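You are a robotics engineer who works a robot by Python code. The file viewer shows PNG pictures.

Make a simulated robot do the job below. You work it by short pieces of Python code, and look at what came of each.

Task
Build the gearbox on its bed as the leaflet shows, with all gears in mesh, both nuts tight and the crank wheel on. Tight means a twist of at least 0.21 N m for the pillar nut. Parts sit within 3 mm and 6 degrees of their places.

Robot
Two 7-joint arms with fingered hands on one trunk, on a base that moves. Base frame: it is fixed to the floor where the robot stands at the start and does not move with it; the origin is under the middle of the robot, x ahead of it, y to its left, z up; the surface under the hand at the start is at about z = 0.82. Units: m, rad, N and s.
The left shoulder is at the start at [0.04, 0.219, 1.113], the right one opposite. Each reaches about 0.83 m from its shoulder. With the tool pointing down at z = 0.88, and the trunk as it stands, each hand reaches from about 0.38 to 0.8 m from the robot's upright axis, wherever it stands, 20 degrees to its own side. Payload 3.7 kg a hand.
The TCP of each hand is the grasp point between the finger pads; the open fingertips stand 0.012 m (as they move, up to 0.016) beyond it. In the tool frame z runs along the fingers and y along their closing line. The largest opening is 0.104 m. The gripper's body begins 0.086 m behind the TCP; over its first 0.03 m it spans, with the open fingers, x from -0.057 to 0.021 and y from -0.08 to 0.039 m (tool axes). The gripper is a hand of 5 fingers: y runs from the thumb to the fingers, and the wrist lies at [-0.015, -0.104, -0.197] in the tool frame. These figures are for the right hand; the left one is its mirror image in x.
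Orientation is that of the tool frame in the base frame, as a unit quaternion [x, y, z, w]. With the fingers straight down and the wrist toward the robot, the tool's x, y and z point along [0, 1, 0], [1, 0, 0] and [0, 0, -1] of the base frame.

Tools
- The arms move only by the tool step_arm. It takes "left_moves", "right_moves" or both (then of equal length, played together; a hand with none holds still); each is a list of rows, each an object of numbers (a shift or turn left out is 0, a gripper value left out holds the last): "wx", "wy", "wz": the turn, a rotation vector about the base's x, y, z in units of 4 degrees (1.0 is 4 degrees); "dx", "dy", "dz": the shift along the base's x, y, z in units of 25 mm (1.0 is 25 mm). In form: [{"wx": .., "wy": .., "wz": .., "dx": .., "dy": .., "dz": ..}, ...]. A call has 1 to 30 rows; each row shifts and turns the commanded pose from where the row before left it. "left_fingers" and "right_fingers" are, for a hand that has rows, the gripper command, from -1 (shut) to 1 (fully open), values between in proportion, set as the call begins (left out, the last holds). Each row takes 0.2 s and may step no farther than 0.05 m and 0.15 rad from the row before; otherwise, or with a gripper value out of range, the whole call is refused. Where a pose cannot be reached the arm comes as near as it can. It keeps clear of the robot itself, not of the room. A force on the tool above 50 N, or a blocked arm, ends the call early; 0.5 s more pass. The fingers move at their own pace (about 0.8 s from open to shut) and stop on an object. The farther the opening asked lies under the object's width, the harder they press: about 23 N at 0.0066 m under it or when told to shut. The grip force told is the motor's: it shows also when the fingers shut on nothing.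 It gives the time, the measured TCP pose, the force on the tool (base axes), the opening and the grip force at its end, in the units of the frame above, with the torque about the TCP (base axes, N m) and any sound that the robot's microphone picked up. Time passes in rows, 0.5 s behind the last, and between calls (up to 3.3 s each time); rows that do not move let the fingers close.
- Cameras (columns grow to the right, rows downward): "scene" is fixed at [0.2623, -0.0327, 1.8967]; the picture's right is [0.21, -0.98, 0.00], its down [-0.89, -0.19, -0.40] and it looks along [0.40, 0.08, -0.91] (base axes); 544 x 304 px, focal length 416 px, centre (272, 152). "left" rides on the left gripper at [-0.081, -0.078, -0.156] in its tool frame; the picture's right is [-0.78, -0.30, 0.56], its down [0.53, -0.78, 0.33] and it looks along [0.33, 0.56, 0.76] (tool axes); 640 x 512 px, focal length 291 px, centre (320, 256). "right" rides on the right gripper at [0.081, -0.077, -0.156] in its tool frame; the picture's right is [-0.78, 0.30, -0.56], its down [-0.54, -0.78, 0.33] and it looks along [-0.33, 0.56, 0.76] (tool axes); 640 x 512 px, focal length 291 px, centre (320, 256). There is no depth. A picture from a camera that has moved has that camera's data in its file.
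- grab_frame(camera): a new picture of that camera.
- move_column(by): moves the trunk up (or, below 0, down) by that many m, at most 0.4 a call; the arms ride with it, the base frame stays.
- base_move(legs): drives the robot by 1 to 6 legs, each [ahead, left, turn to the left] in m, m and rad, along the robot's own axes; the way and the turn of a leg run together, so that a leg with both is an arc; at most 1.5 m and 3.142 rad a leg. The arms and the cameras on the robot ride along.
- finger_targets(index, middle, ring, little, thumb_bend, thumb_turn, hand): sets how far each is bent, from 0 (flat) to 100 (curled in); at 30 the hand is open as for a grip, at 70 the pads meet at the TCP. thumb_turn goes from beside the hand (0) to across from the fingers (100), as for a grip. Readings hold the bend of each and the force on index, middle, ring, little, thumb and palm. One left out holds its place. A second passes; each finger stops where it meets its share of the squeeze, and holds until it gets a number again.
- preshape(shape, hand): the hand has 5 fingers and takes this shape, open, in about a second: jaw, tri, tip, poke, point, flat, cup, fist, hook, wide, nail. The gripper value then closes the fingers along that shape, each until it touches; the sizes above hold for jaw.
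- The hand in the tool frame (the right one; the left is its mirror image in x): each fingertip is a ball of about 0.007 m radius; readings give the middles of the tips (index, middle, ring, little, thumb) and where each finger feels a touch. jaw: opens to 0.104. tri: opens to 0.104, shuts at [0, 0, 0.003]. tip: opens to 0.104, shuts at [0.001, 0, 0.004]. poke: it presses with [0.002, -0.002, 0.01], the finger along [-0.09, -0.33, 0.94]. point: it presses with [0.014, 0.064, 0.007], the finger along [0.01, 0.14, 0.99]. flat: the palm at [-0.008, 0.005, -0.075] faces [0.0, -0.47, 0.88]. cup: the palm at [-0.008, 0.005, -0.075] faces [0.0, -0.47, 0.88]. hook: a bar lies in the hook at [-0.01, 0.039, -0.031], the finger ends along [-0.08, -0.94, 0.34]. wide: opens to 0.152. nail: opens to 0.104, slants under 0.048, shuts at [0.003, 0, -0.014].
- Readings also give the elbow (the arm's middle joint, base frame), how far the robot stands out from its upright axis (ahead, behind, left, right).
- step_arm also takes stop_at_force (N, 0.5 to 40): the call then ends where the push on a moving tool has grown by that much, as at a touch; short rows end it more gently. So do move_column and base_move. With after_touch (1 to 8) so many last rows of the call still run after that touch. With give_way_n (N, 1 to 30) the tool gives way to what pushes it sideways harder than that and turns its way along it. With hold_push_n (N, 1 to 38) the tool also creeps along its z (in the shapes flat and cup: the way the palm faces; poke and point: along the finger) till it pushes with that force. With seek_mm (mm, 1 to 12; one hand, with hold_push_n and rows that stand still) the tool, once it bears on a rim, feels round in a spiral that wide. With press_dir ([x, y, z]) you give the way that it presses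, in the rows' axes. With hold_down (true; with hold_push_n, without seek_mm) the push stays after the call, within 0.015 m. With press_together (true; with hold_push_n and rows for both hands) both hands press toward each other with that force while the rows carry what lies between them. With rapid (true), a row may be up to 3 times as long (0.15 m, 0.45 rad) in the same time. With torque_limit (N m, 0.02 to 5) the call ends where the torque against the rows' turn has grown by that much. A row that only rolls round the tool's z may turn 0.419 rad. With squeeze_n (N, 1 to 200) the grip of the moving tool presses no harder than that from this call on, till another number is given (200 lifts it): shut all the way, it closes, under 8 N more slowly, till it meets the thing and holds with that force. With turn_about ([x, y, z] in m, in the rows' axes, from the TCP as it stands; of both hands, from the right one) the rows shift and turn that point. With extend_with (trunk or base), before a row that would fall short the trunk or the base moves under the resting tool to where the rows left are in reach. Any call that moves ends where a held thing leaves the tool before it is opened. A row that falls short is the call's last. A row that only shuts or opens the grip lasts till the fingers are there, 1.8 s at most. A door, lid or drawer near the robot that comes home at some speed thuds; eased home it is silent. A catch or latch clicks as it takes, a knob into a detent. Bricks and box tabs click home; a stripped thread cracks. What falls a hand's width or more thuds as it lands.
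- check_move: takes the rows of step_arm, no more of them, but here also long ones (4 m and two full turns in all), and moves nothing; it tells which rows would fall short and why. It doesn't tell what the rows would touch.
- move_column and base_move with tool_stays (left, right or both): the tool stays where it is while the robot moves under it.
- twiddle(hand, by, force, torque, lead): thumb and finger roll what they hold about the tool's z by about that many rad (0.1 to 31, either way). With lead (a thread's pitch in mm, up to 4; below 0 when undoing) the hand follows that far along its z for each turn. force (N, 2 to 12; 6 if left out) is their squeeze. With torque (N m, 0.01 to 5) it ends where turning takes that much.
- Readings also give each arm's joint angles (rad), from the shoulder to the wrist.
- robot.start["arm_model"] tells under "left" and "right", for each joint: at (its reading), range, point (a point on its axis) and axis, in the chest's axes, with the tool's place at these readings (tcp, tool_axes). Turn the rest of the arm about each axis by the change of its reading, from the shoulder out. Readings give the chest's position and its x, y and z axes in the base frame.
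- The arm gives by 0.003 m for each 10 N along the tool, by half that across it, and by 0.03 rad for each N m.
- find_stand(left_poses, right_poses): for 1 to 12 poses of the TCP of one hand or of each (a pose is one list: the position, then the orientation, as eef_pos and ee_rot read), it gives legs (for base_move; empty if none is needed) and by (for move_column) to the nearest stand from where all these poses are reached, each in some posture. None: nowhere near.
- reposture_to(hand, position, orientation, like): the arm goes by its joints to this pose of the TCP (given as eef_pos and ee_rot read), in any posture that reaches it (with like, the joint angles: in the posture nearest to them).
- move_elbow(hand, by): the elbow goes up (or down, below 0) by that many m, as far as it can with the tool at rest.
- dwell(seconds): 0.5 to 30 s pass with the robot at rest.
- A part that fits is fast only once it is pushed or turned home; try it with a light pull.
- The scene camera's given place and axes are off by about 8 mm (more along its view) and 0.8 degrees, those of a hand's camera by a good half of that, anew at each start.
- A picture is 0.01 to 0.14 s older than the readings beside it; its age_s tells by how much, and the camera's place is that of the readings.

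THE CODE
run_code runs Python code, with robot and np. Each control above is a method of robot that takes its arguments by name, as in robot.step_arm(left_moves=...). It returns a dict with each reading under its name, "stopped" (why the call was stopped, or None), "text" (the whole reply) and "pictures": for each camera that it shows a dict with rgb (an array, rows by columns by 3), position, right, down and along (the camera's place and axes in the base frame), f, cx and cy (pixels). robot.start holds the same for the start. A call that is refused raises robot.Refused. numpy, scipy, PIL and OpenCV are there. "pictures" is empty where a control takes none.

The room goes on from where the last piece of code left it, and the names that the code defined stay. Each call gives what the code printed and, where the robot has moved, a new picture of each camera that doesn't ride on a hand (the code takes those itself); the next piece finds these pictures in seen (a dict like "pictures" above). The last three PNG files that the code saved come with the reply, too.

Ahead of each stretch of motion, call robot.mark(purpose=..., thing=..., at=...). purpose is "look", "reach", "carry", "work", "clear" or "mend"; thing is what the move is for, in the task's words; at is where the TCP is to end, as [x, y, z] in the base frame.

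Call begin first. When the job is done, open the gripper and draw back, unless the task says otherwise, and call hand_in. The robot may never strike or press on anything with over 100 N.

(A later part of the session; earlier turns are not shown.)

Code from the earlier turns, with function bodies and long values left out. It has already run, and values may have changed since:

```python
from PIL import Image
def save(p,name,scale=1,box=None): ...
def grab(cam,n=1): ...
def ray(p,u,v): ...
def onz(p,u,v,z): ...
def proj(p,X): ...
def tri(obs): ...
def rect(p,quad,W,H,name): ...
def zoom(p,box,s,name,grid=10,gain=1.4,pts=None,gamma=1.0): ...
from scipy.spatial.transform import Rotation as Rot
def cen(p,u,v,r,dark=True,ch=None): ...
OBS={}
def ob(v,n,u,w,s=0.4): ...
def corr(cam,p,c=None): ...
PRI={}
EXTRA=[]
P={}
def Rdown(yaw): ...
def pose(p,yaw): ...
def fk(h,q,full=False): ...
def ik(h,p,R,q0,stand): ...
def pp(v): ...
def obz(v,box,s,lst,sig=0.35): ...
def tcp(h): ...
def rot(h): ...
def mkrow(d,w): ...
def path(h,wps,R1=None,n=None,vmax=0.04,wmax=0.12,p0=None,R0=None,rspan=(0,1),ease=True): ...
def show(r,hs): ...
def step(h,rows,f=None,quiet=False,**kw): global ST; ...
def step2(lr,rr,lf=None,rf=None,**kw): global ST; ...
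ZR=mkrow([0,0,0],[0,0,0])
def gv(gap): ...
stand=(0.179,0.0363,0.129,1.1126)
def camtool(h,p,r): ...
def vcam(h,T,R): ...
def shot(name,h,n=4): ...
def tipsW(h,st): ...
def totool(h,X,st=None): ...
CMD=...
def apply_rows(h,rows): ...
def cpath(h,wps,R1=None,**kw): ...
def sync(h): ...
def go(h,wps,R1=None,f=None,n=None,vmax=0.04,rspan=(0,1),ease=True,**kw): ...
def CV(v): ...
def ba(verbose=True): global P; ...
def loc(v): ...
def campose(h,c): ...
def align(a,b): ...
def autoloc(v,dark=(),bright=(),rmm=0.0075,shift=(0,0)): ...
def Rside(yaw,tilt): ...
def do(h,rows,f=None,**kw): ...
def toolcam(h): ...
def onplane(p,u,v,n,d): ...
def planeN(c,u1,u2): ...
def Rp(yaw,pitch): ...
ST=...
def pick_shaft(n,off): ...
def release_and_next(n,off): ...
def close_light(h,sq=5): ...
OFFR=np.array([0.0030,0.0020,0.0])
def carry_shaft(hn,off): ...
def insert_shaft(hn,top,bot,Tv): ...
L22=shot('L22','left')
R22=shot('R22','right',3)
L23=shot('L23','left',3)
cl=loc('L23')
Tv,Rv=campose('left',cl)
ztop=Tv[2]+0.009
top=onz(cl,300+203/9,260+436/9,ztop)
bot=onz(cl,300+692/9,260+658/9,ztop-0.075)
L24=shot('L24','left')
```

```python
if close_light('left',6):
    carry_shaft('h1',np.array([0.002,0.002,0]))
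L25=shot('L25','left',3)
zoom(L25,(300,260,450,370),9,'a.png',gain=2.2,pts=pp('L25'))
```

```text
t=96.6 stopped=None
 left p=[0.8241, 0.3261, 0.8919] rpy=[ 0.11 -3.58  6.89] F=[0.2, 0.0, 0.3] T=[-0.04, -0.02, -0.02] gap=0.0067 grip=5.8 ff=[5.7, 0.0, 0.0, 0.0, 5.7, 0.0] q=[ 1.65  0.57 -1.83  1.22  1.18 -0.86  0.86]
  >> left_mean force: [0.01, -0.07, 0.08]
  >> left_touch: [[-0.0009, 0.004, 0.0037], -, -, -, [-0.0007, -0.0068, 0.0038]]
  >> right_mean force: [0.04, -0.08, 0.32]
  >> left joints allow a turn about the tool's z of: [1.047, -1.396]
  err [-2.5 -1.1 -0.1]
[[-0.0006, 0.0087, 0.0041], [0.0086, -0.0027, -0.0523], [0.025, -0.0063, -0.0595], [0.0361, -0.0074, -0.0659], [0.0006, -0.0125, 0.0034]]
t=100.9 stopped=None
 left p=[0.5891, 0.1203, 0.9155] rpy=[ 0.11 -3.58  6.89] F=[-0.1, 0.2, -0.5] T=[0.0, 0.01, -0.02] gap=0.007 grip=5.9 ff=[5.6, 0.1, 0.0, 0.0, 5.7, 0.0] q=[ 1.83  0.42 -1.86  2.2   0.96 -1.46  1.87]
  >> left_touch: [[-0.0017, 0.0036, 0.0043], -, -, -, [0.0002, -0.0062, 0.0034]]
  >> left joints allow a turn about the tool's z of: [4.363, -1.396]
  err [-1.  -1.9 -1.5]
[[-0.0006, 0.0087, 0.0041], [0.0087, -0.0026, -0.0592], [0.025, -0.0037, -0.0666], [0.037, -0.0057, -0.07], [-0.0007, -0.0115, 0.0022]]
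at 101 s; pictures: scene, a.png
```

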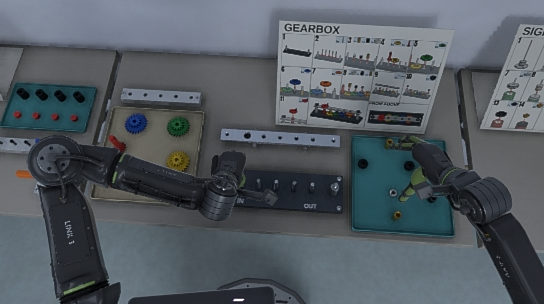

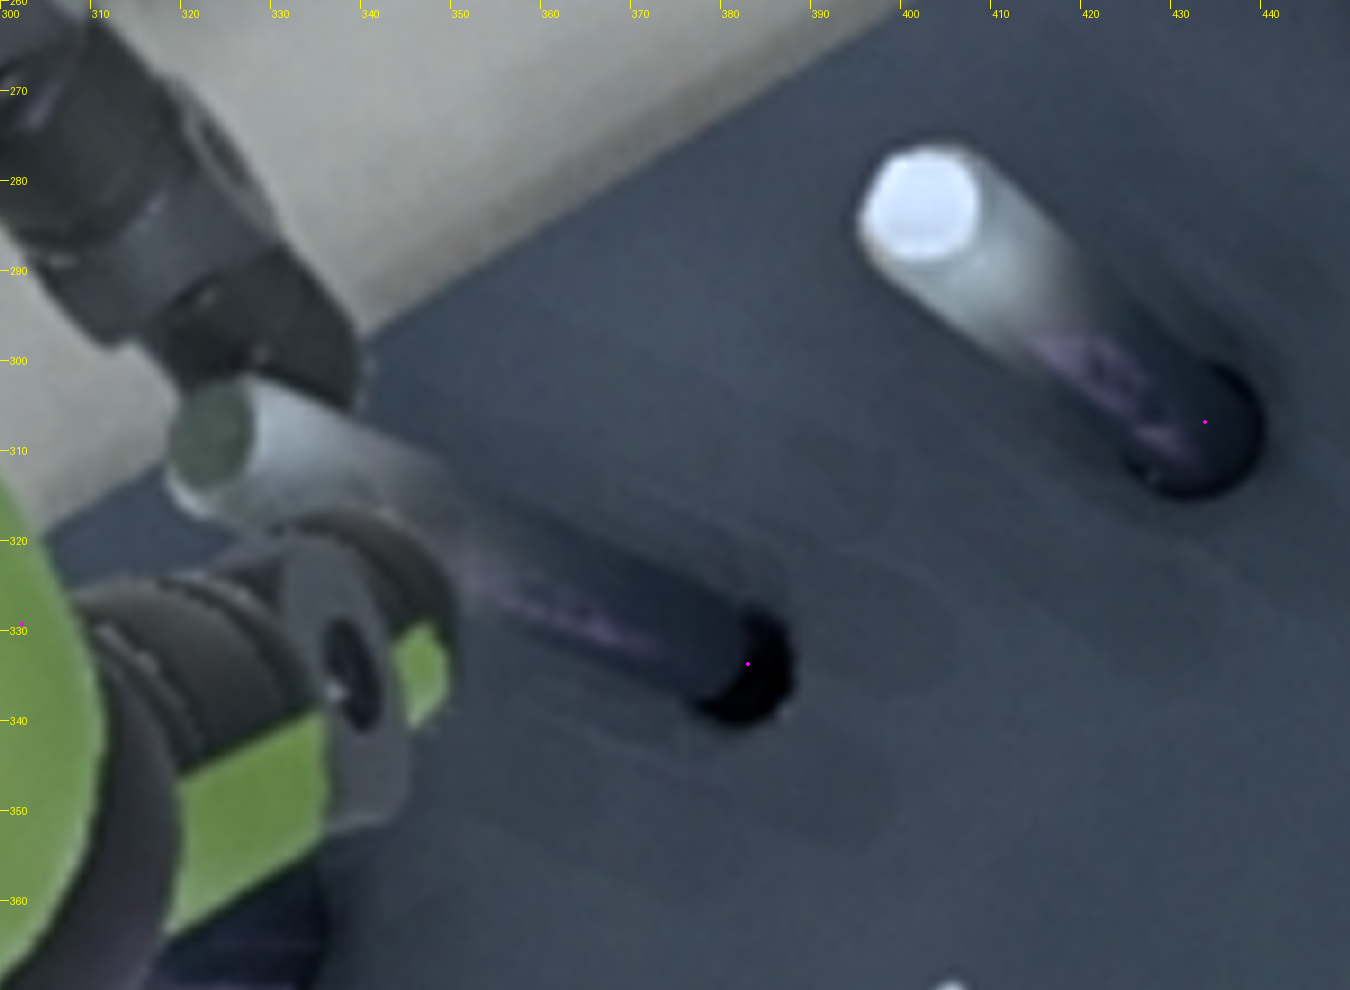

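```python
obz('L25',(300,260),9,[('h1',737,667),('h2',1193,429)],0.4)
u=proj(CV('L25'),P['h3']);print(u)
cl=loc('L25');Tv,Rv=campose('left',cl);print(Tv,CMD['left'][0])
ztop=Tv[2]+0.008
top=onz(cl,300+212/9,260+435/9,ztop);bot=onz(cl,300+692/9,260+647/9,ztop-0.075);print(top,bot,P['h1'])
s=insert_shaft('h1',top,bot,Tv)
for T,yaw,roll in [([0.62,0.33,1.0],-5,-20),([0.62,0.33,0.99],-20,-20),([0.62,0.33,0.98],-30,-15)]:
    R=Rot.from_euler('x',roll,degrees=True)*Rdown(yaw);c=vcam('left',T,R)
    print(c['position'].round(3),[proj(c,P[n]+[0,0,0.058]).round() for n in ['h1','h3','h5']],proj(c,P['h5']).round())
    print(ik('left',T,R,ST['left_joint angles'],stand)[0].round(2))
```

```text
[492.6075666  276.31733088]
L25 loc [ 0.6 -0.3 -0.2  0.4  1.2 -0.7] res {'h1': 0.1, 'h2': 0.2}
[0.58853881 0.12132405 0.91444672] [0.59008598 0.12219336 0.917     ]
[0.58883355 0.1207709  0.92244672] [0.58924431 0.12138728 0.84744672] [0.58808598 0.12019336 0.84139989]
tilt [-0.4  0.3  0. ]
t=102.5 stopped=stopped in row 5 (left hand): the force on the tool changed by as much as was asked; the commanded pose now lies on the row's line, as far along as the tool got
 left p=[0.5894, 0.119, 0.906] rpy=[-0.44 -3.14  7.07] F=[0.1, -0.4, -1.0] T=[0.01, 0.02, 0.02] gap=0.0074 grip=6.2 ff=[5.0, 0.1, 0.0, 0.0, 5.1, 0.0] q=[ 1.81  0.42 -1.86  2.19  0.94 -1.45  1.88]
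  >> left_touch: [[-0.0003, 0.0039, 0.0042], -, -, -, [-0.0003, -0.0058, 0.0029]]
  >> left joints allow a turn about the tool's z of: [4.363, -1.396]
  >> stopped in row 5 (left hand): the force on the tool changed by as much as was asked; the commanded pose now lies on the row's line, as far along as the tool got
  err [ 0.2 -2.4  0. ]
sunk 0.005
[0.541 0.317 1.168] [array([600., 276.]), array([685., 219.]), array([765., 163.])] [711. 207.]
[ 1.55  1.25 -1.34  1.96  1.57 -1.03  0.64]
[0.525 0.338 1.15 ] [array([564., 231.]), array([614., 169.]), array([657., 116.])] [630. 162.]
[ 1.41  1.26 -1.24  1.89  1.75 -0.95  0.23]
[0.518 0.341 1.136] [array([542., 186.]), array([577., 119.]), array([606.,  62.])] [591. 112.]
[ 1.65  1.24 -1.53  1.86  1.88 -0.9  -0.03]
at 103 s; pictures: scene
```

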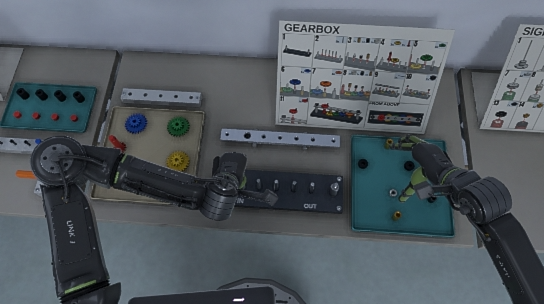

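```python
L26=shot('L26','left',3)
zoom(L26,(300,260,450,370),9,'a.png',gain=2.4)
```

```text
at 103 s; pictures: a.png
```

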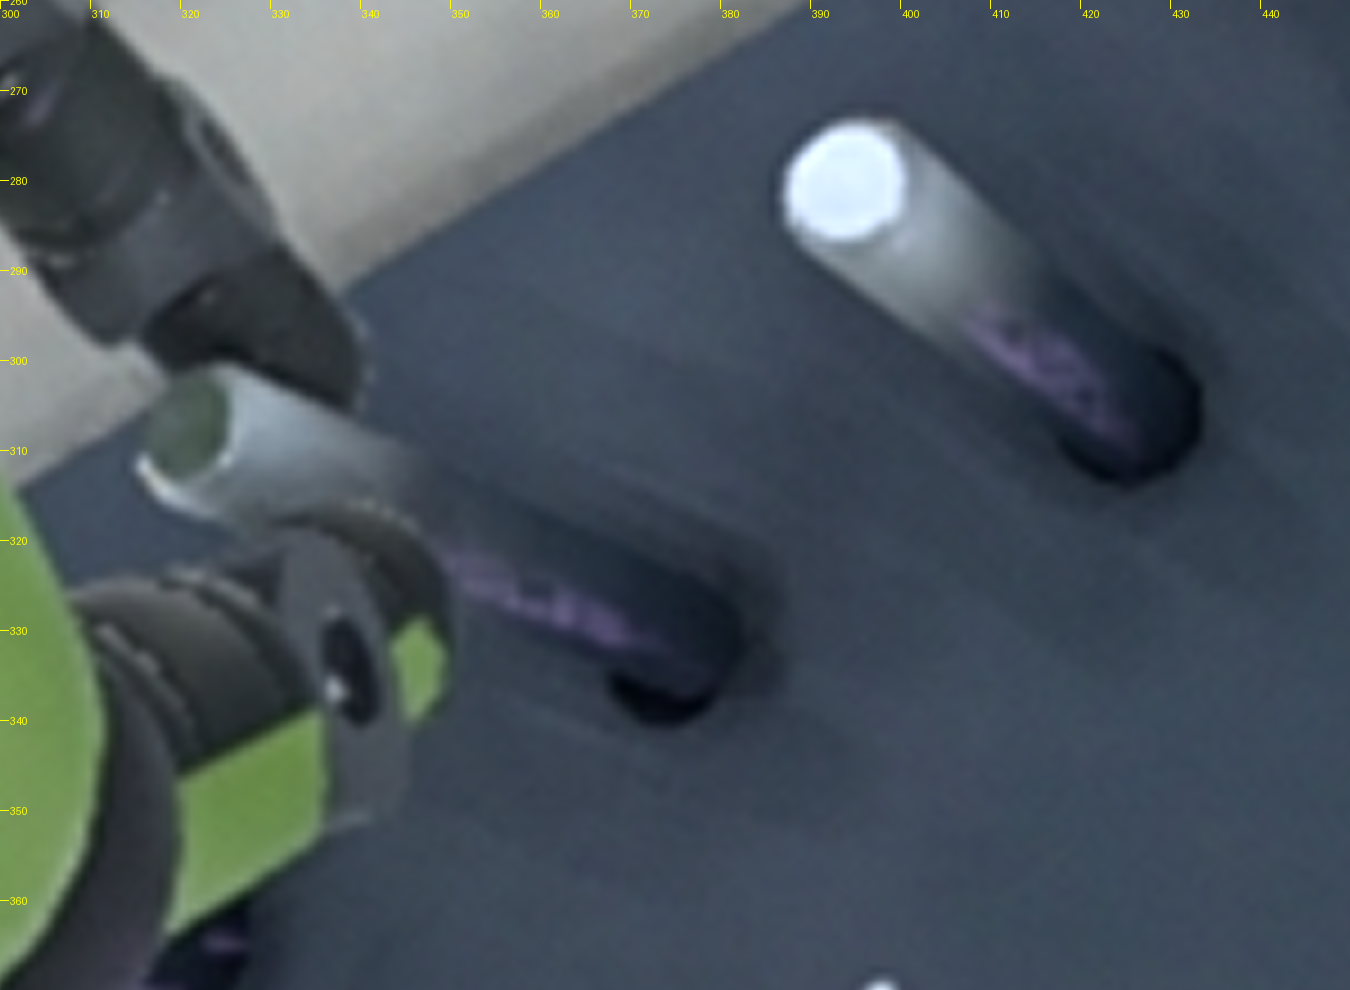

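```python
obz('L26',(300,260),9,[('h1',666,662),('h2',1129,414)],0.4)
cl=loc('L26')
foot=onz(cl,300+686/9,260+640/9,0.8420);hole=onz(cl,300+666/9,260+662/9,0.8414);d=hole-foot;d[2]=0;print(d,campose('left',cl)[0],onz(cl,300+187/9,260+423/9,0.8414+0.075))
c=CMD['left'][0].copy()
robot.mark(purpose='work',thing='shaft',at=(c+d+[0,0,-0.018]).tolist())
rows=[mkrow([0,0,0.002],[0,0,0]),mkrow(d*1.05,[0,0,0]),ZR]+[mkrow([0,0,-0.0035],[0,0,0])]*7
do('left',rows,stop_at_force=2.5);print('sunk',c[2]-CMD['left'][0][2])
L27=shot('L27','left',3)
zoom(L27,(300,260,450,370),9,'a.png',gain=2.4)
```

```text
L26 loc [ 0.3  0.4  0.  -0.6  0.6  0.4] res {'h1': 0.2, 'h2': 0.2}
[-0.00100685  0.00259436  0.        ] [0.58903107 0.11885418 0.90647638] [0.59001047 0.11898803 0.9164    ]
t=105.2 stopped=stopped in row 10 (left hand): the force on the tool changed by as much as was asked; the commanded pose now lies on the row's line, as far along as the tool got
 left p=[0.587, 0.1231, 0.8889] rpy=[-0.44 -3.14  7.07] F=[-0.2, -0.5, 0.0] T=[0.04, 0.01, -0.03] gap=0.0076 grip=6.4 ff=[5.2, 0.1, 0.0, 0.0, 5.1, 0.1] q=[ 1.76  0.42 -1.89  2.2   0.88 -1.45  1.9 ]
  >> left_touch: [[-0.0003, 0.0042, 0.0041], -, -, -, [0.0005, -0.0058, 0.0022]]
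  >> left joints allow a turn about the tool's z of: [1.047, -1.396]
  >> stopped in row 10 (left hand): the force on the tool changed by as much as was asked; the commanded pose now lies on the row's line, as far along as the tool got
  err [-1.2 -1.1  0. ]
sunk 0.01707499999999973
at 105 s; pictures: scene, a.png
```

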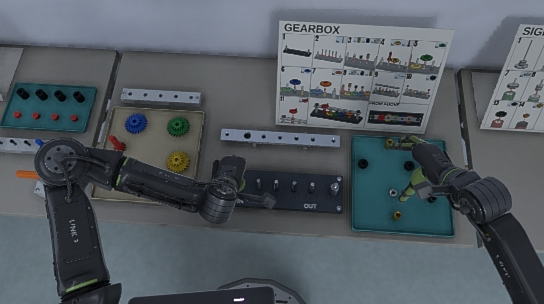

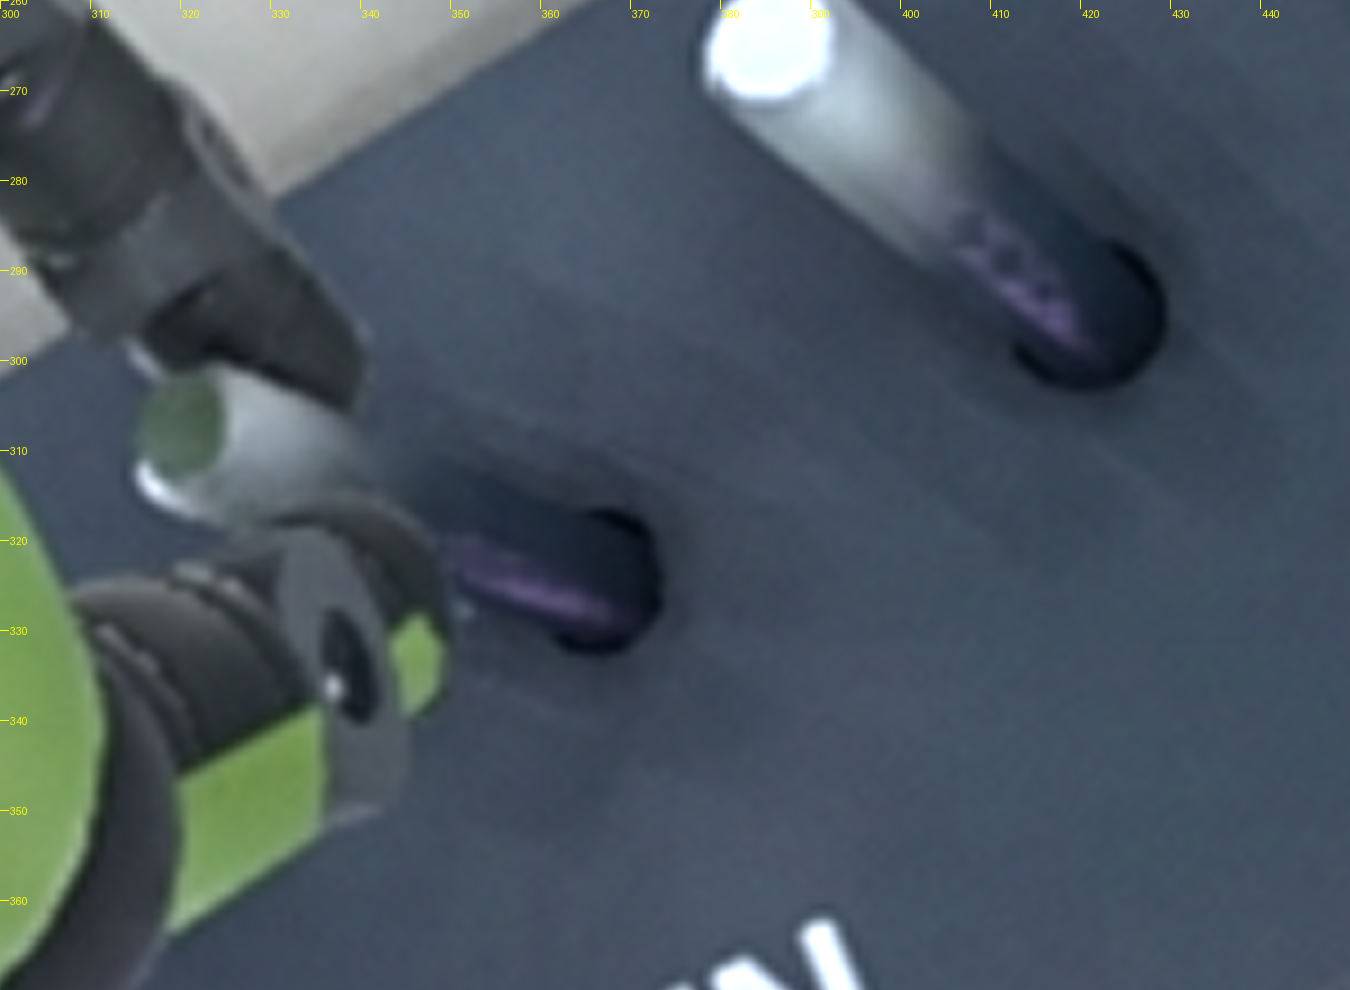

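```python
def do2(lr,rr,lf=None,rf=None,**kw):
    r=step2(lr,rr,lf,rf,**kw)
    if r['stopped']: sync('left');sync('right')
    else: apply_rows('left',lr);apply_rows('right',rr)
    print('  err',((tcp('left')-CMD['left'][0])*1000).round(1),((tcp('right')-CMD['right'][0])*1000).round(1))
    return r
c=CMD['left'][0].copy()
robot.mark(purpose='clear',thing='shaft',at=(c+[0,0,0.035]).tolist())
do('left',[ZR],gv(0.022),squeeze_n=9,quiet=True)
T=P['brassB']+[0,0,0.04]
robot.mark(purpose='reach',thing='brass spacer',at=T.tolist())
ST=robot.preshape(shape='tip',hand='right')
WL=np.array([0.63,0.32,0.985]);RWL=Rot.from_euler('x',-17,degrees=True)*Rdown(-27)
lr=cpath('left',[c+[0,0,0.032]],n=2,ease=False)+path('left',[c+[0.008,0.03,0.075],WL],RWL,p0=c+[0,0,0.032],R0=CMD['left'][1],n=9,rspan=(0.15,1))
RR=Rp(5,-3)
rr=cpath('right',[T+[0.004,0.006,0.04],T],RR,n=11)
print(robot.check_move(left_moves=lr,right_moves=rr)['text'])
do2(lr,rr,rf=gv(0.032))
print(ST['right_fingertips'])
L28=shot('L28','left');R28=shot('R28','right')
tw=tipsW('right',ST)[[0,4]]
zoom(L28,(0,0,640,512),2.2,'l.png',pts=pp('L28'),grid=50)
zoom(R28,(100,150,400,420),5,'r.png',pts=np.r_[pp('R28'),proj(CV('R28'),tw)],gain=1.6)
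```

```text
every row is in reach
left fingertips at the last pose, as now bent (base frame): [[0.647, 0.309, 0.983], [0.63, 0.341, 1.027], [0.636, 0.358, 1.03], [0.639, 0.371, 1.033], [0.613, 0.326, 0.979]]
right fingertips at the last pose, as now bent (base frame): [[0.645, -0.28, 0.895], [0.583, -0.295, 0.938], [0.579, -0.312, 0.945], [0.579, -0.324, 0.951], [0.529, -0.291, 0.89]]
t=110.9 stopped=None
 left p=[0.6289, 0.3185, 0.9831] rpy=[-15.28  -7.73 -25.92] F=[0.4, -0.2, 0.0] T=[-0.01, -0.02, -0.01] gap=0.0207 grip=0.1 ff=[0.0, 0.1, 0.0, 0.1, 0.1, 0.0] q=[ 1.76  1.21 -1.67  1.86  1.89 -0.83  0.04]
 right p=[0.5874, -0.2856, 0.8951] rpy=[ 0.35 -3.1   4.93] F=[-0.1, -0.8, 0.4] T=[-0.03, -0.01, 0.0] gap=0.0325 grip=0.1 ff=[0.1, 0.0, 0.0, 0.0, 0.0, 0.1] q=[ 0.77  1.8  -0.98  2.37 -2.18  0.82 -2.17]
  >> left joints allow a turn about the tool's z of: [2.793, -3.316]
  >> right joints allow a turn about the tool's z of: [5.585, -0.349]
  err [-1.1 -1.5 -1.9] [-0.7 -1.3  1.2]
[[-0.0001, 0.0224, 0.0038], [-0.0096, -0.004, -0.0471], [-0.025, -0.0078, -0.0554], [-0.0362, -0.0084, -0.0621], [-0.0003, -0.0244, 0.0033]]
at 111 s; pictures: scene, l.png, r.png
```

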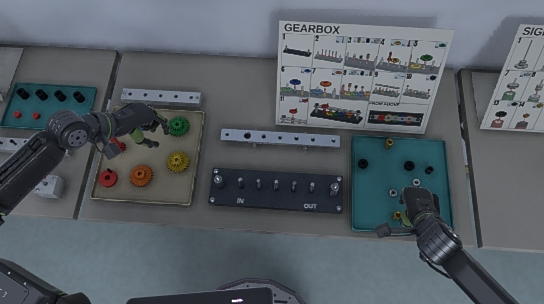

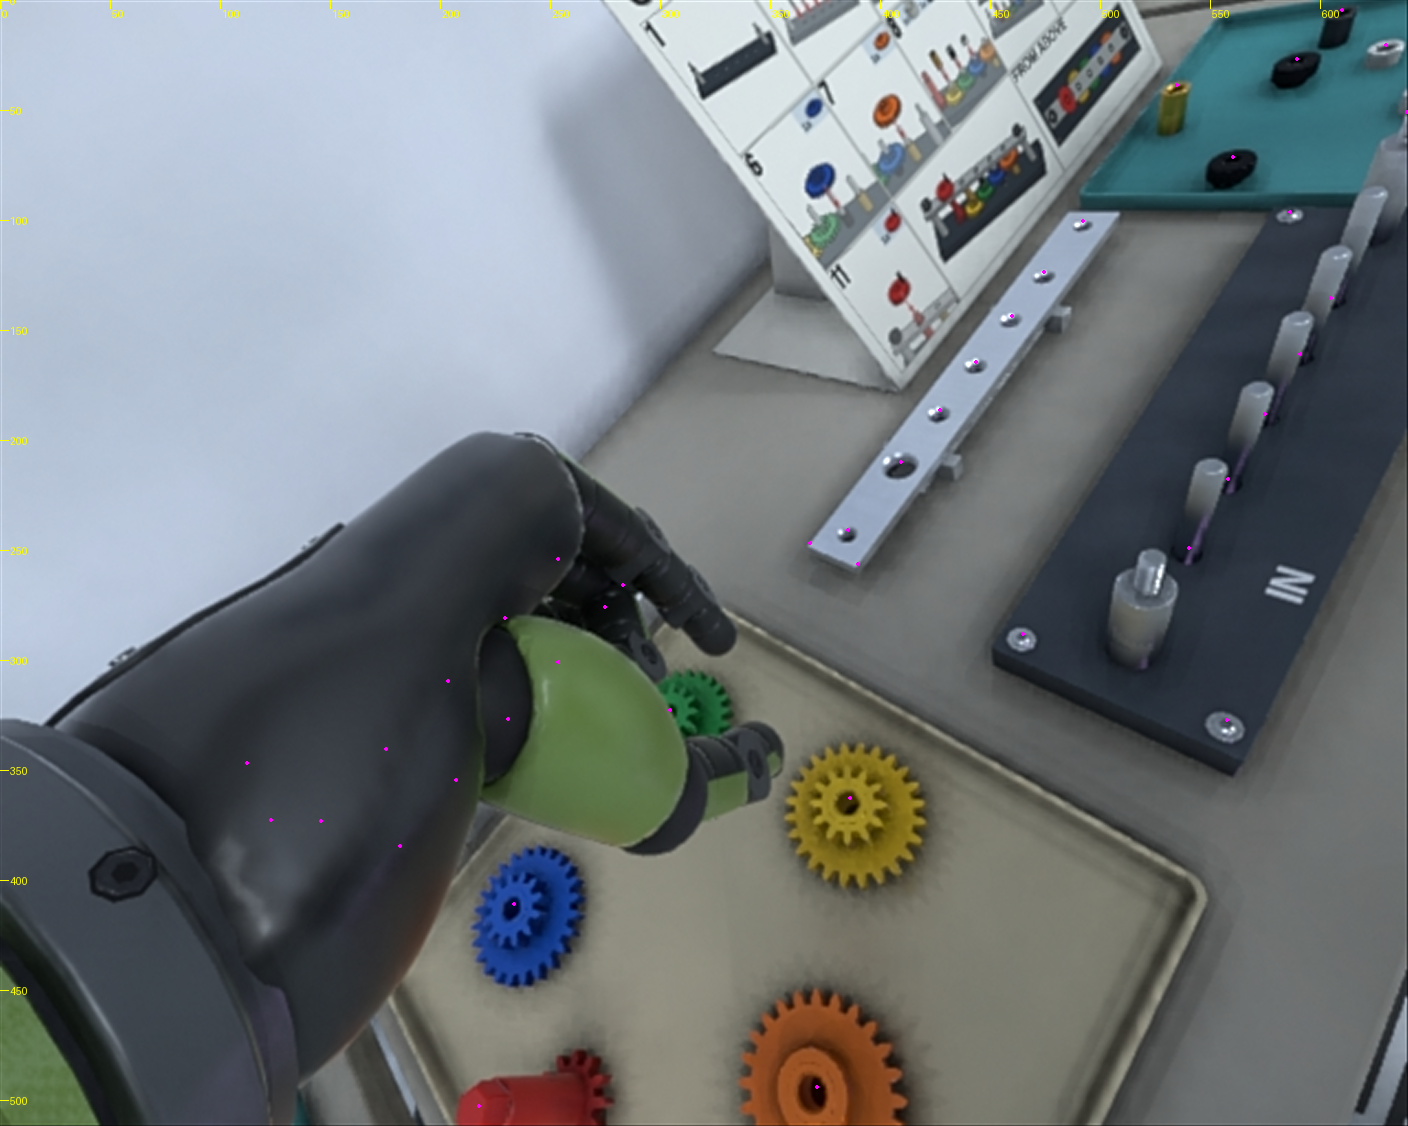

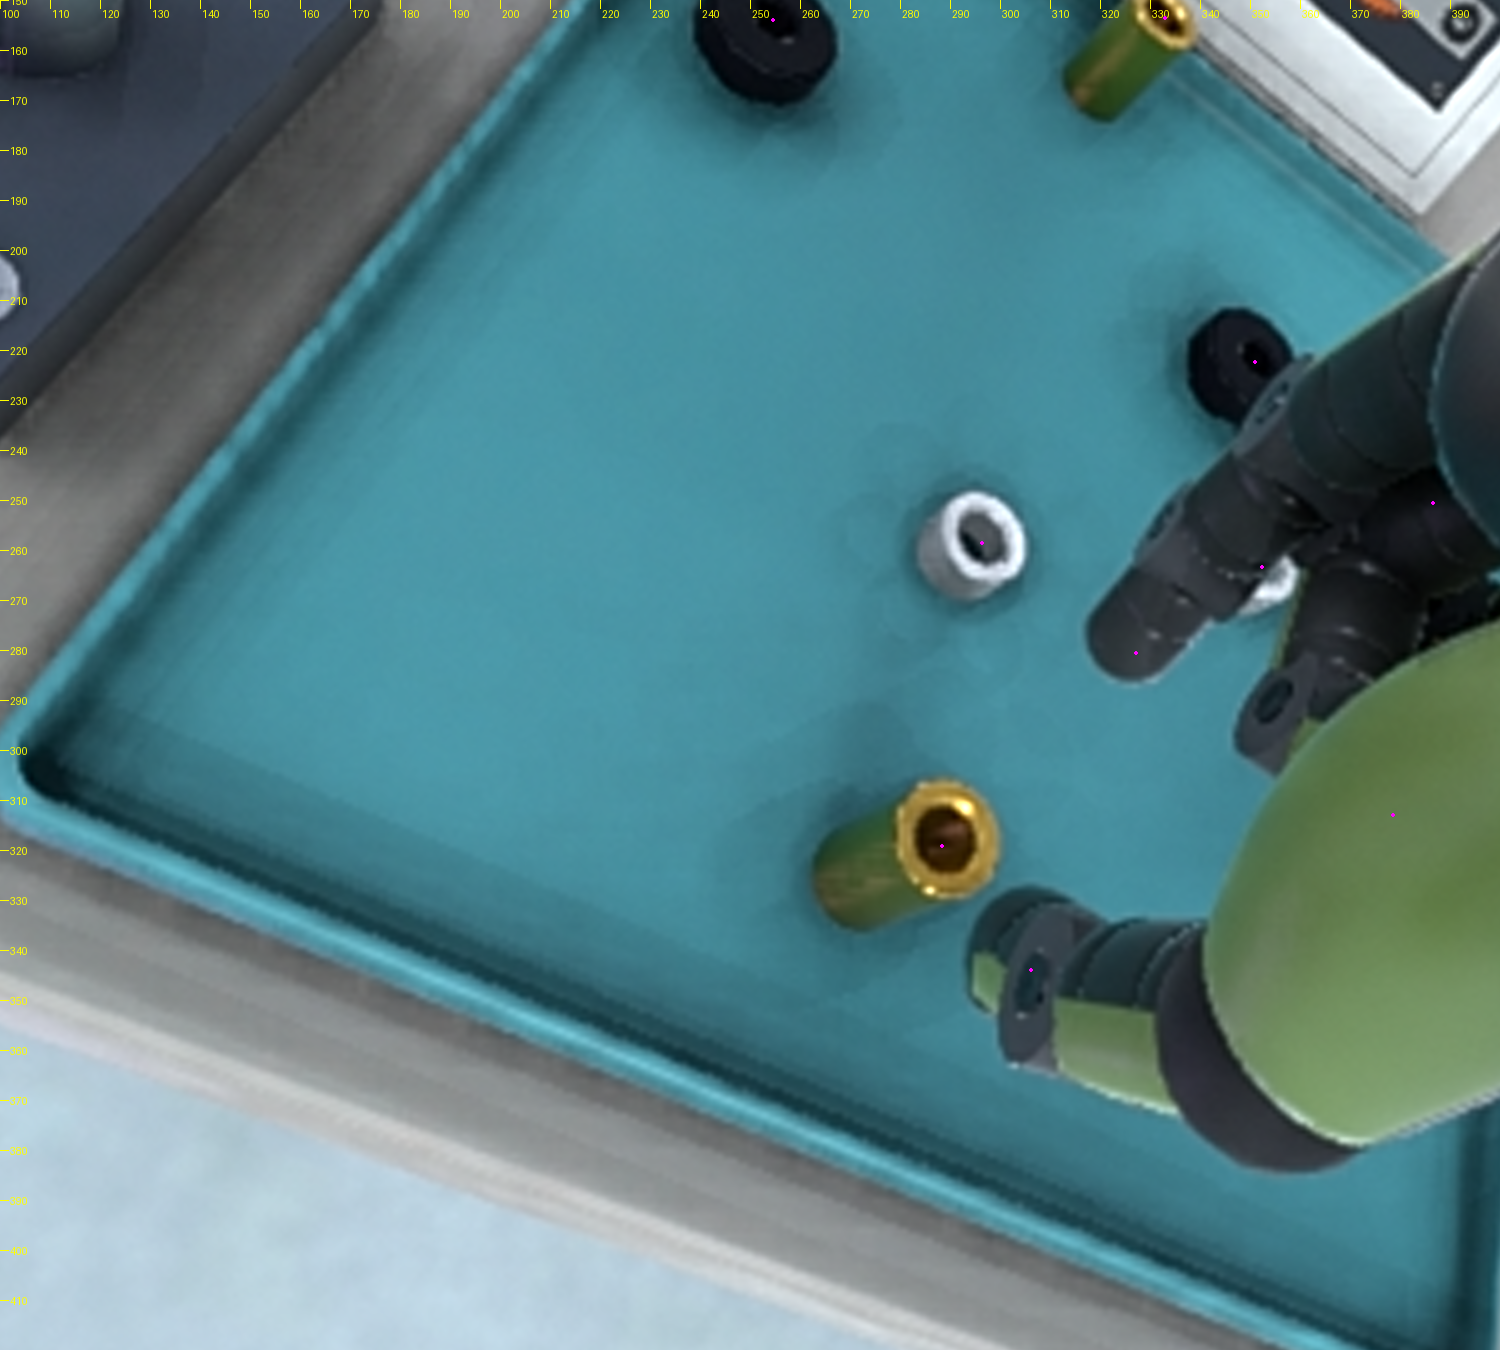

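```python
obz('R28',(100,150),5,[('brassB',946,838),('whiteA',982,537),('nutA',1254,357),('brassA',1165,17),('fi28',1136,634),('ft28',1030,952)],0.4)
PRI['fi28']=(tw[0],0.001);PRI['ft28']=(tw[1],0.001)
zoom(L28,(350,20,640,360),4.5,'a.png',gain=1.4)
zoom(R28,(0,0,280,240),5,'b.png',gain=1.5)
```

```text
at 111 s; pictures: a.png, b.png
```

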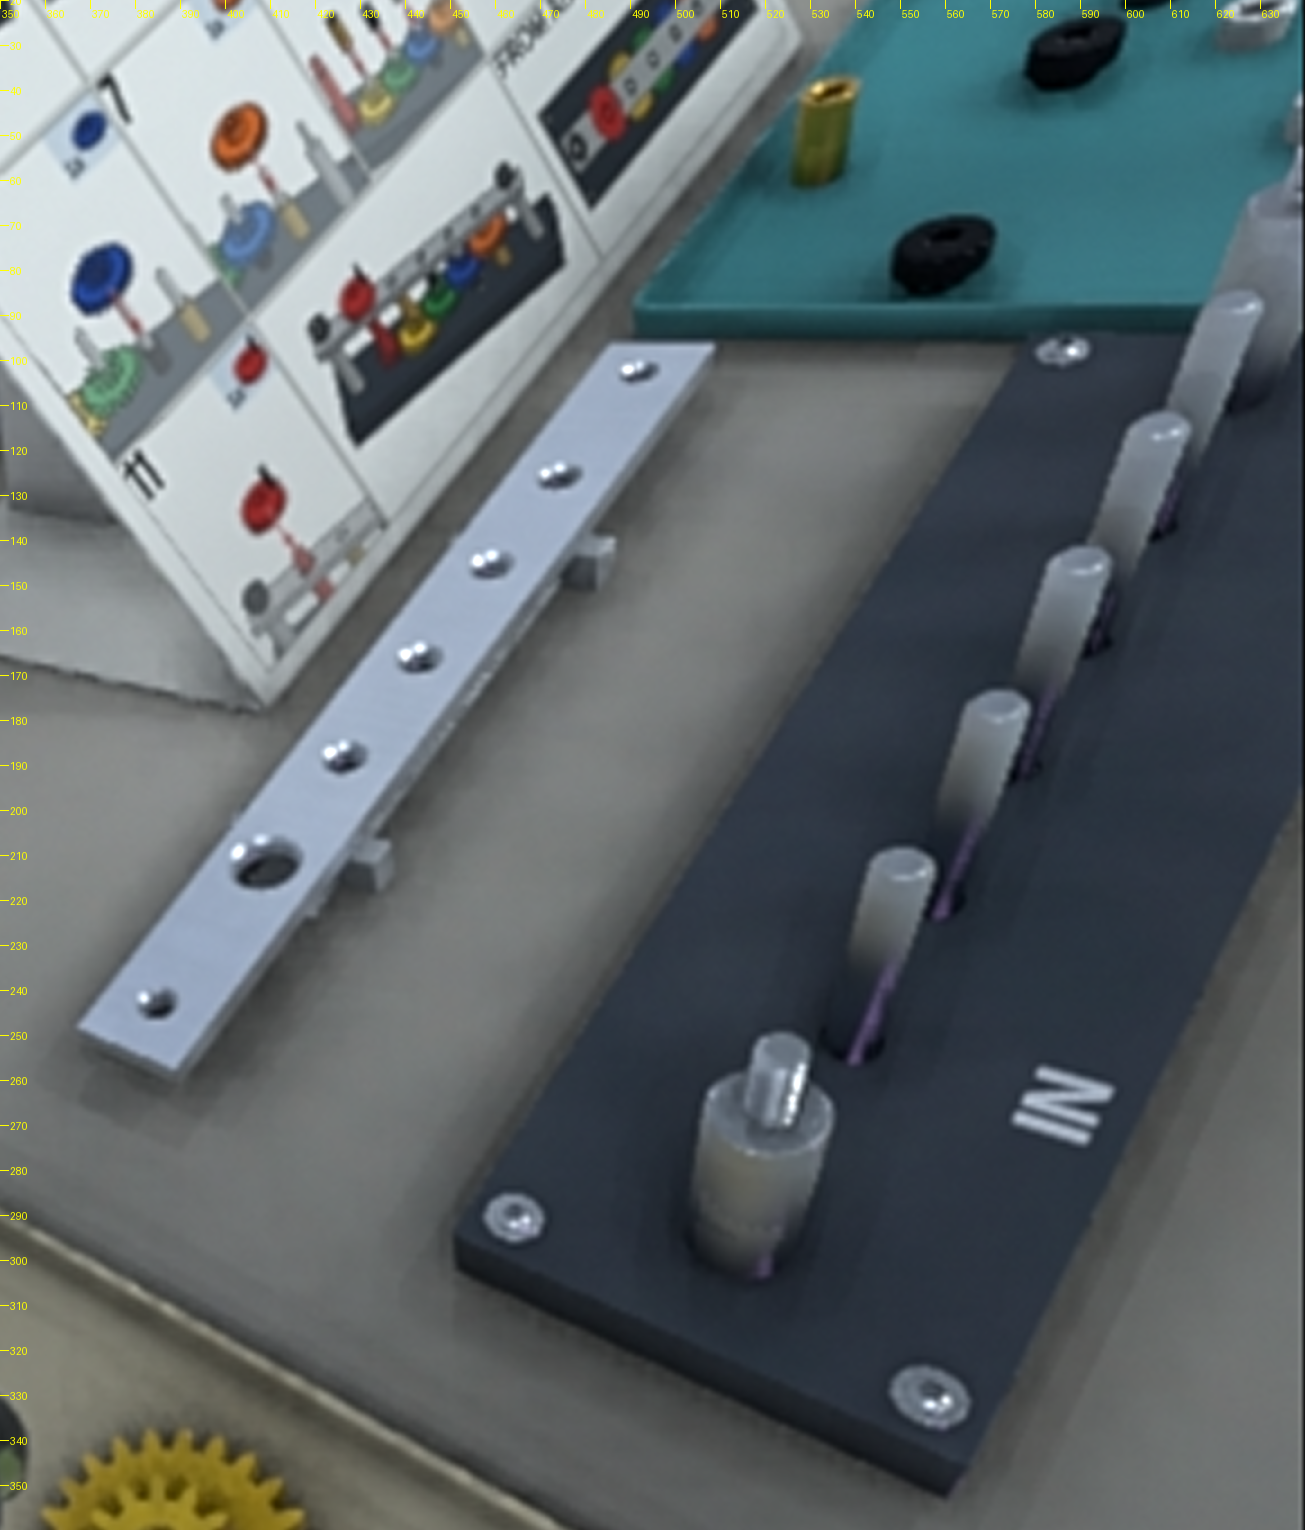

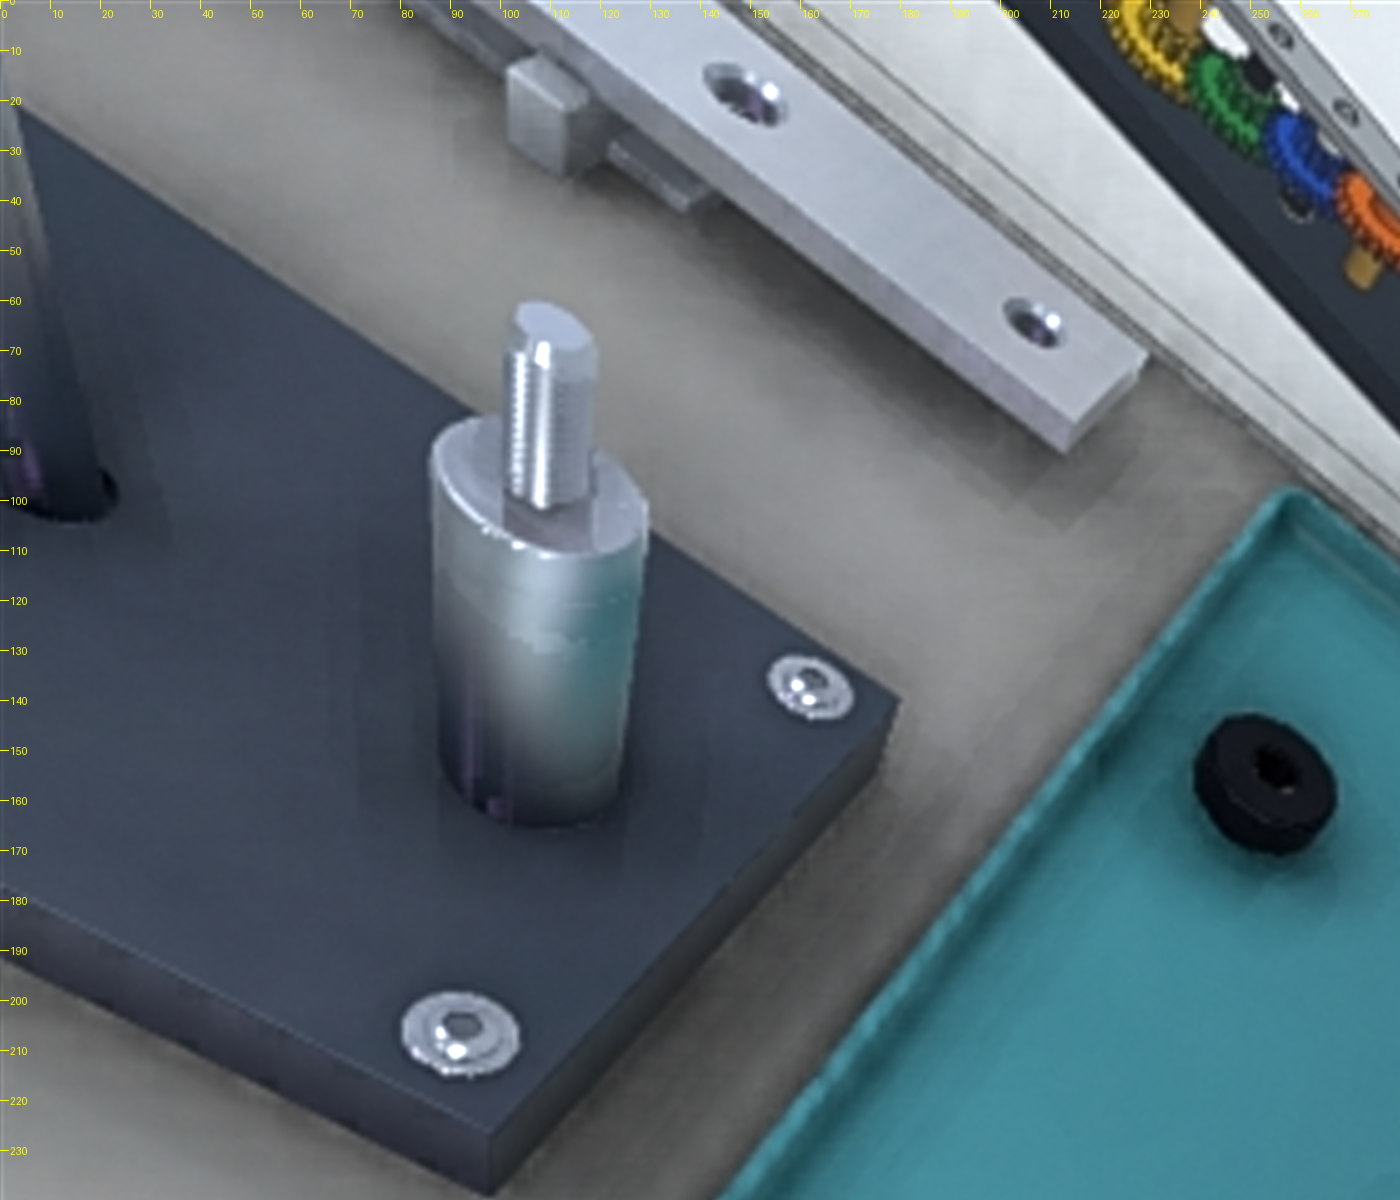

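```python
obz('R28',(0,0),5,[('p2',552,326),('q2',539,485),('bs3',811,687),('bs4',461,1033),('b5',745,94),('b6',1035,322),('nutB',1274,769),('bc3',1146,354),('bc4',1070,417)],0.45)
obz('L28',(350,20),4.5,[('s1',904,865),('s2',998,706),('s3',1081,561),('s4',1160,424),('s5',1236,304),('p1',781,1049),('q1',768,1113),('bs1',514,1217),('bs2',930,1397),('bs3',1062,350),('b0',156,1002),('b1',265,861),('b2',344,755),('b3',419,656),('b4',490,562),('b5',559,474),('b6',637,370),('bc1',77,1026),('bc2',176,1070),('bc3',609,343),('bc4',715,344),('brassA',832,91),('nutB',947,241),('nutA',1079,41)],0.45)
obz('L28',(0,0),2.2,[('yellow',847,802),('blue',512,908),('orange',813,1092)],0.5)
obz('R22',(20,200),8,[('s3',247,254),('s4',561,421),('s5',874,587),('h2',150,360),('h3',420,504),('h4',692,647)],0.4)
ob('R22','bs4',*cen(R22,172.5,359.7,8,dark=False),0.3);ob('R22','bs3',*cen(R22,216,301.5,7,dark=False),0.3)
obz('L15',(300,260),9,[('s5',915,216)],0.35);obz('L21',(300,260),9,[('s4',907,192)],0.35);obz('L23',(300,260),9,[('s3',895,204)],0.35);obz('L25',(300,260),9,[('s2',922,204)],0.35)
obz('L0',(400,0),5,[('q1',458,930)],0.6);obz('L5',(0,0),2.2,[('q2',938,618)],0.7);obz('R5',(40,170),7,[('q2',975,935)],0.6)
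del OBS[('L15','bs3')]
PRI['s1']=(np.array([0.588,0.1202,0.899]),np.array([0.002,0.002,0.01]))
EXTRA.append(lambda g:[(g(n)[2]-g('s5')[2])/0.0002 for n in ['s1','s2','s3','s4']]+[(g('p1')[2]-g('p2')[2])/0.0002,(g('q1')[2]-g('q2')[2])/0.0002]+list((g('p1')-g('q1'))[:2]/0.0002)+list((g('p2')-g('q2'))[:2]/0.0002))
import time;t0=time.time();ba(False);print(time.time()-t0)
for n in P: print(n,P[n].round(4),end='; ')
cr=CV('R28');Tv,Rv=campose('right',cr);print('\n',Tv,CMD['right'][0],Rv.inv().apply(P['fi28']-Tv),Rv.inv().apply(P['ft28']-Tv))
```

```text
rms 0.2 []
scene [ 0.005   0.0058  0.0118 -0.0096 -0.0056  0.0137]
left [-0.0032  0.      0.0043  0.0001 -0.0109 -0.0002]
right [-0.0012  0.0035  0.0005 -0.0026  0.0003  0.0004]
15.69354772567749
b0 [0.73   0.1956 0.8443]; b1 [0.7369 0.1393 0.8445]; b2 [0.7425 0.0943 0.8448]; b3 [0.7483 0.0493 0.8446]; b4 [0.7538 0.0043 0.8448]; b5 [ 0.7596 -0.0408  0.8446]; b6 [ 0.7672 -0.0972  0.8443]; bc1 [0.7446 0.2143 0.843 ]; bc2 [0.7111 0.21   0.842 ]; bc3 [ 0.786  -0.1118  0.843 ]; bc4 [ 0.7517 -0.1151  0.8441]; blackA [ 0.7329 -0.3615  0.8443]; blackB [ 0.6536 -0.3727  0.8437]; blue [0.7188 0.4621 0.8447]; brassA [ 0.7864 -0.2472  0.8549]; brassB [ 0.588  -0.2848  0.8536]; bs1 [0.6189 0.1984 0.8422]; bs2 [0.5394 0.1886 0.8422]; bs3 [ 0.6596 -0.1279  0.8423]; bs4 [ 0.5805 -0.1379  0.8414]; crank [0.5445 0.4804 0.8405]; fi2 [0.8216 0.5004 0.9423]; fi28 [ 0.6104 -0.2832  0.8927]; ft2 [0.7752 0.4936 0.9438]; ft28 [ 0.5632 -0.2876  0.8903]; green [0.7328 0.3407 0.8447]; h1 [0.5882 0.12   0.8412]; h2 [0.5939 0.075  0.8412]; h3 [0.5994 0.0302 0.8412]; h4 [ 0.605  -0.0148  0.8413]; h5 [ 0.6108 -0.0596  0.8412]; k1 [0.802  0.5034 0.8452]; k2 [0.8077 0.4588 0.8453]; k3 [0.8133 0.4143 0.8453]; k4 [0.8185 0.3697 0.8452]; k5 [0.824  0.3253 0.8452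]; nutA [ 0.7349 -0.3078  0.8394]; nutB [ 0.7172 -0.1854  0.8399]; orange [0.5701 0.3963 0.8462]; p1 [0.5816 0.1764 0.9115]; p2 [ 0.6183 -0.1159  0.9115]; q1 [0.5816 0.1764 0.8909]; q2 [ 0.6182 -0.1158  0.8909]; r1 [0.8021 0.5037 0.9002]; r2 [0.8078 0.4592 0.9001]; r3 [0.8137 0.4145 0.9001]; r4 [0.819  0.3698 0.9004]; r5 [0.8244 0.3252 0.9003]; red [0.6378 0.4816 0.8977]; rs [0.8264 0.3072 0.8462]; s1 [0.5884 0.1204 0.9008]; s2 [0.5939 0.0752 0.9007]; s3 [0.6    0.0302 0.9007]; s4 [ 0.6056 -0.0148  0.9008]; s5 [ 0.6111 -0.0597  0.9008]; t10 [ 0.6104 -0.0616  0.9328]; whiteA [ 0.6521 -0.2731  0.8344]; whiteB [ 0.6928 -0.3308  0.834 ]; yellow [0.6289 0.3106 0.8448]; 
 [ 0.58702228 -0.28552499  0.8950969 ] [ 0.58814215 -0.28427452  0.89392608] [0.00027989 0.02332549 0.00379405] [-0.00001532 -0.0241231   0.00344813]
at 111 s; pictures: none, as the robot has not moved
```

```python
off=CMD['right'][0]-Tv
T=P['brassB']+[0.0007,0,-0.007]+off*[1,1,0]
robot.mark(purpose='reach',thing='brass spacer',at=T.tolist())
go('right',[[T[0],T[1],T[2]+0.02],T],RR,f=gv(0.028),n=4)
R29=shot('R29','right',3)
close_light('right',5)
R30=shot('R30','right',3)
a_=zoom(R29,(260,250,370,370),6,None,gain=1.6,pts=pp('R29'));b_=zoom(R30,(260,250,370,370),6,None,gain=1.6)
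def side(ims,name):
    W=sum(i.width for i in ims);H=max(i.height for i in ims);o=Image.new('RGB',(W,H));x=0
    for i in ims:o.paste(i,(x,0));x+=i.width
    o.save(name)
side([a_,b_],'a.png')
```

```text
t=112.2 stopped=None
 right p=[0.59, -0.2852, 0.8489] rpy=[ 0.35 -3.1   4.93] F=[-0.2, -0.3, -0.2] T=[0.01, 0.02, -0.01] gap=0.0272 grip=0.0 ff=[0.0, 0.0, 0.1, 0.0, 0.0, 0.1] q=[ 0.7   1.73 -1.09  2.33 -2.4   0.76 -2.05]
  >> right joints allow a turn about the tool's z of: [5.585, -0.349]
  err [ 0.2 -1.6  2.3]
t=113.5 stopped=None
 right p=[0.59, -0.2853, 0.8491] rpy=[ 0.35 -3.1   4.93] F=[0.1, -0.4, 0.7] T=[-0.01, 0.02, -0.02] gap=0.0134 grip=4.5 ff=[5.9, 0.0, 0.0, 0.0, 5.9, 0.1] q=[ 0.7   1.73 -1.09  2.34 -2.4   0.76 -2.05]
  >> left_mean force: [0.01, 0.19, 0.08]
  >> right_mean force: [-0.07, -0.01, 0.35]
  >> right_touch: [[0.0, 0.0073, 0.0036], -, -, -, [0.0001, -0.0099, 0.0031]]
  >> right joints allow a turn about the tool's z of: [5.585, -0.349]
  err [ 0.2 -1.7  2.5]
[[0.001, 0.013, 0.0043], [-0.0091, -0.0038, -0.0509], [-0.0247, -0.0071, -0.0594], [-0.0361, -0.0066, -0.065], [0.0006, -0.014, 0.0037]]
at 113 s; pictures: scene, a.png
```

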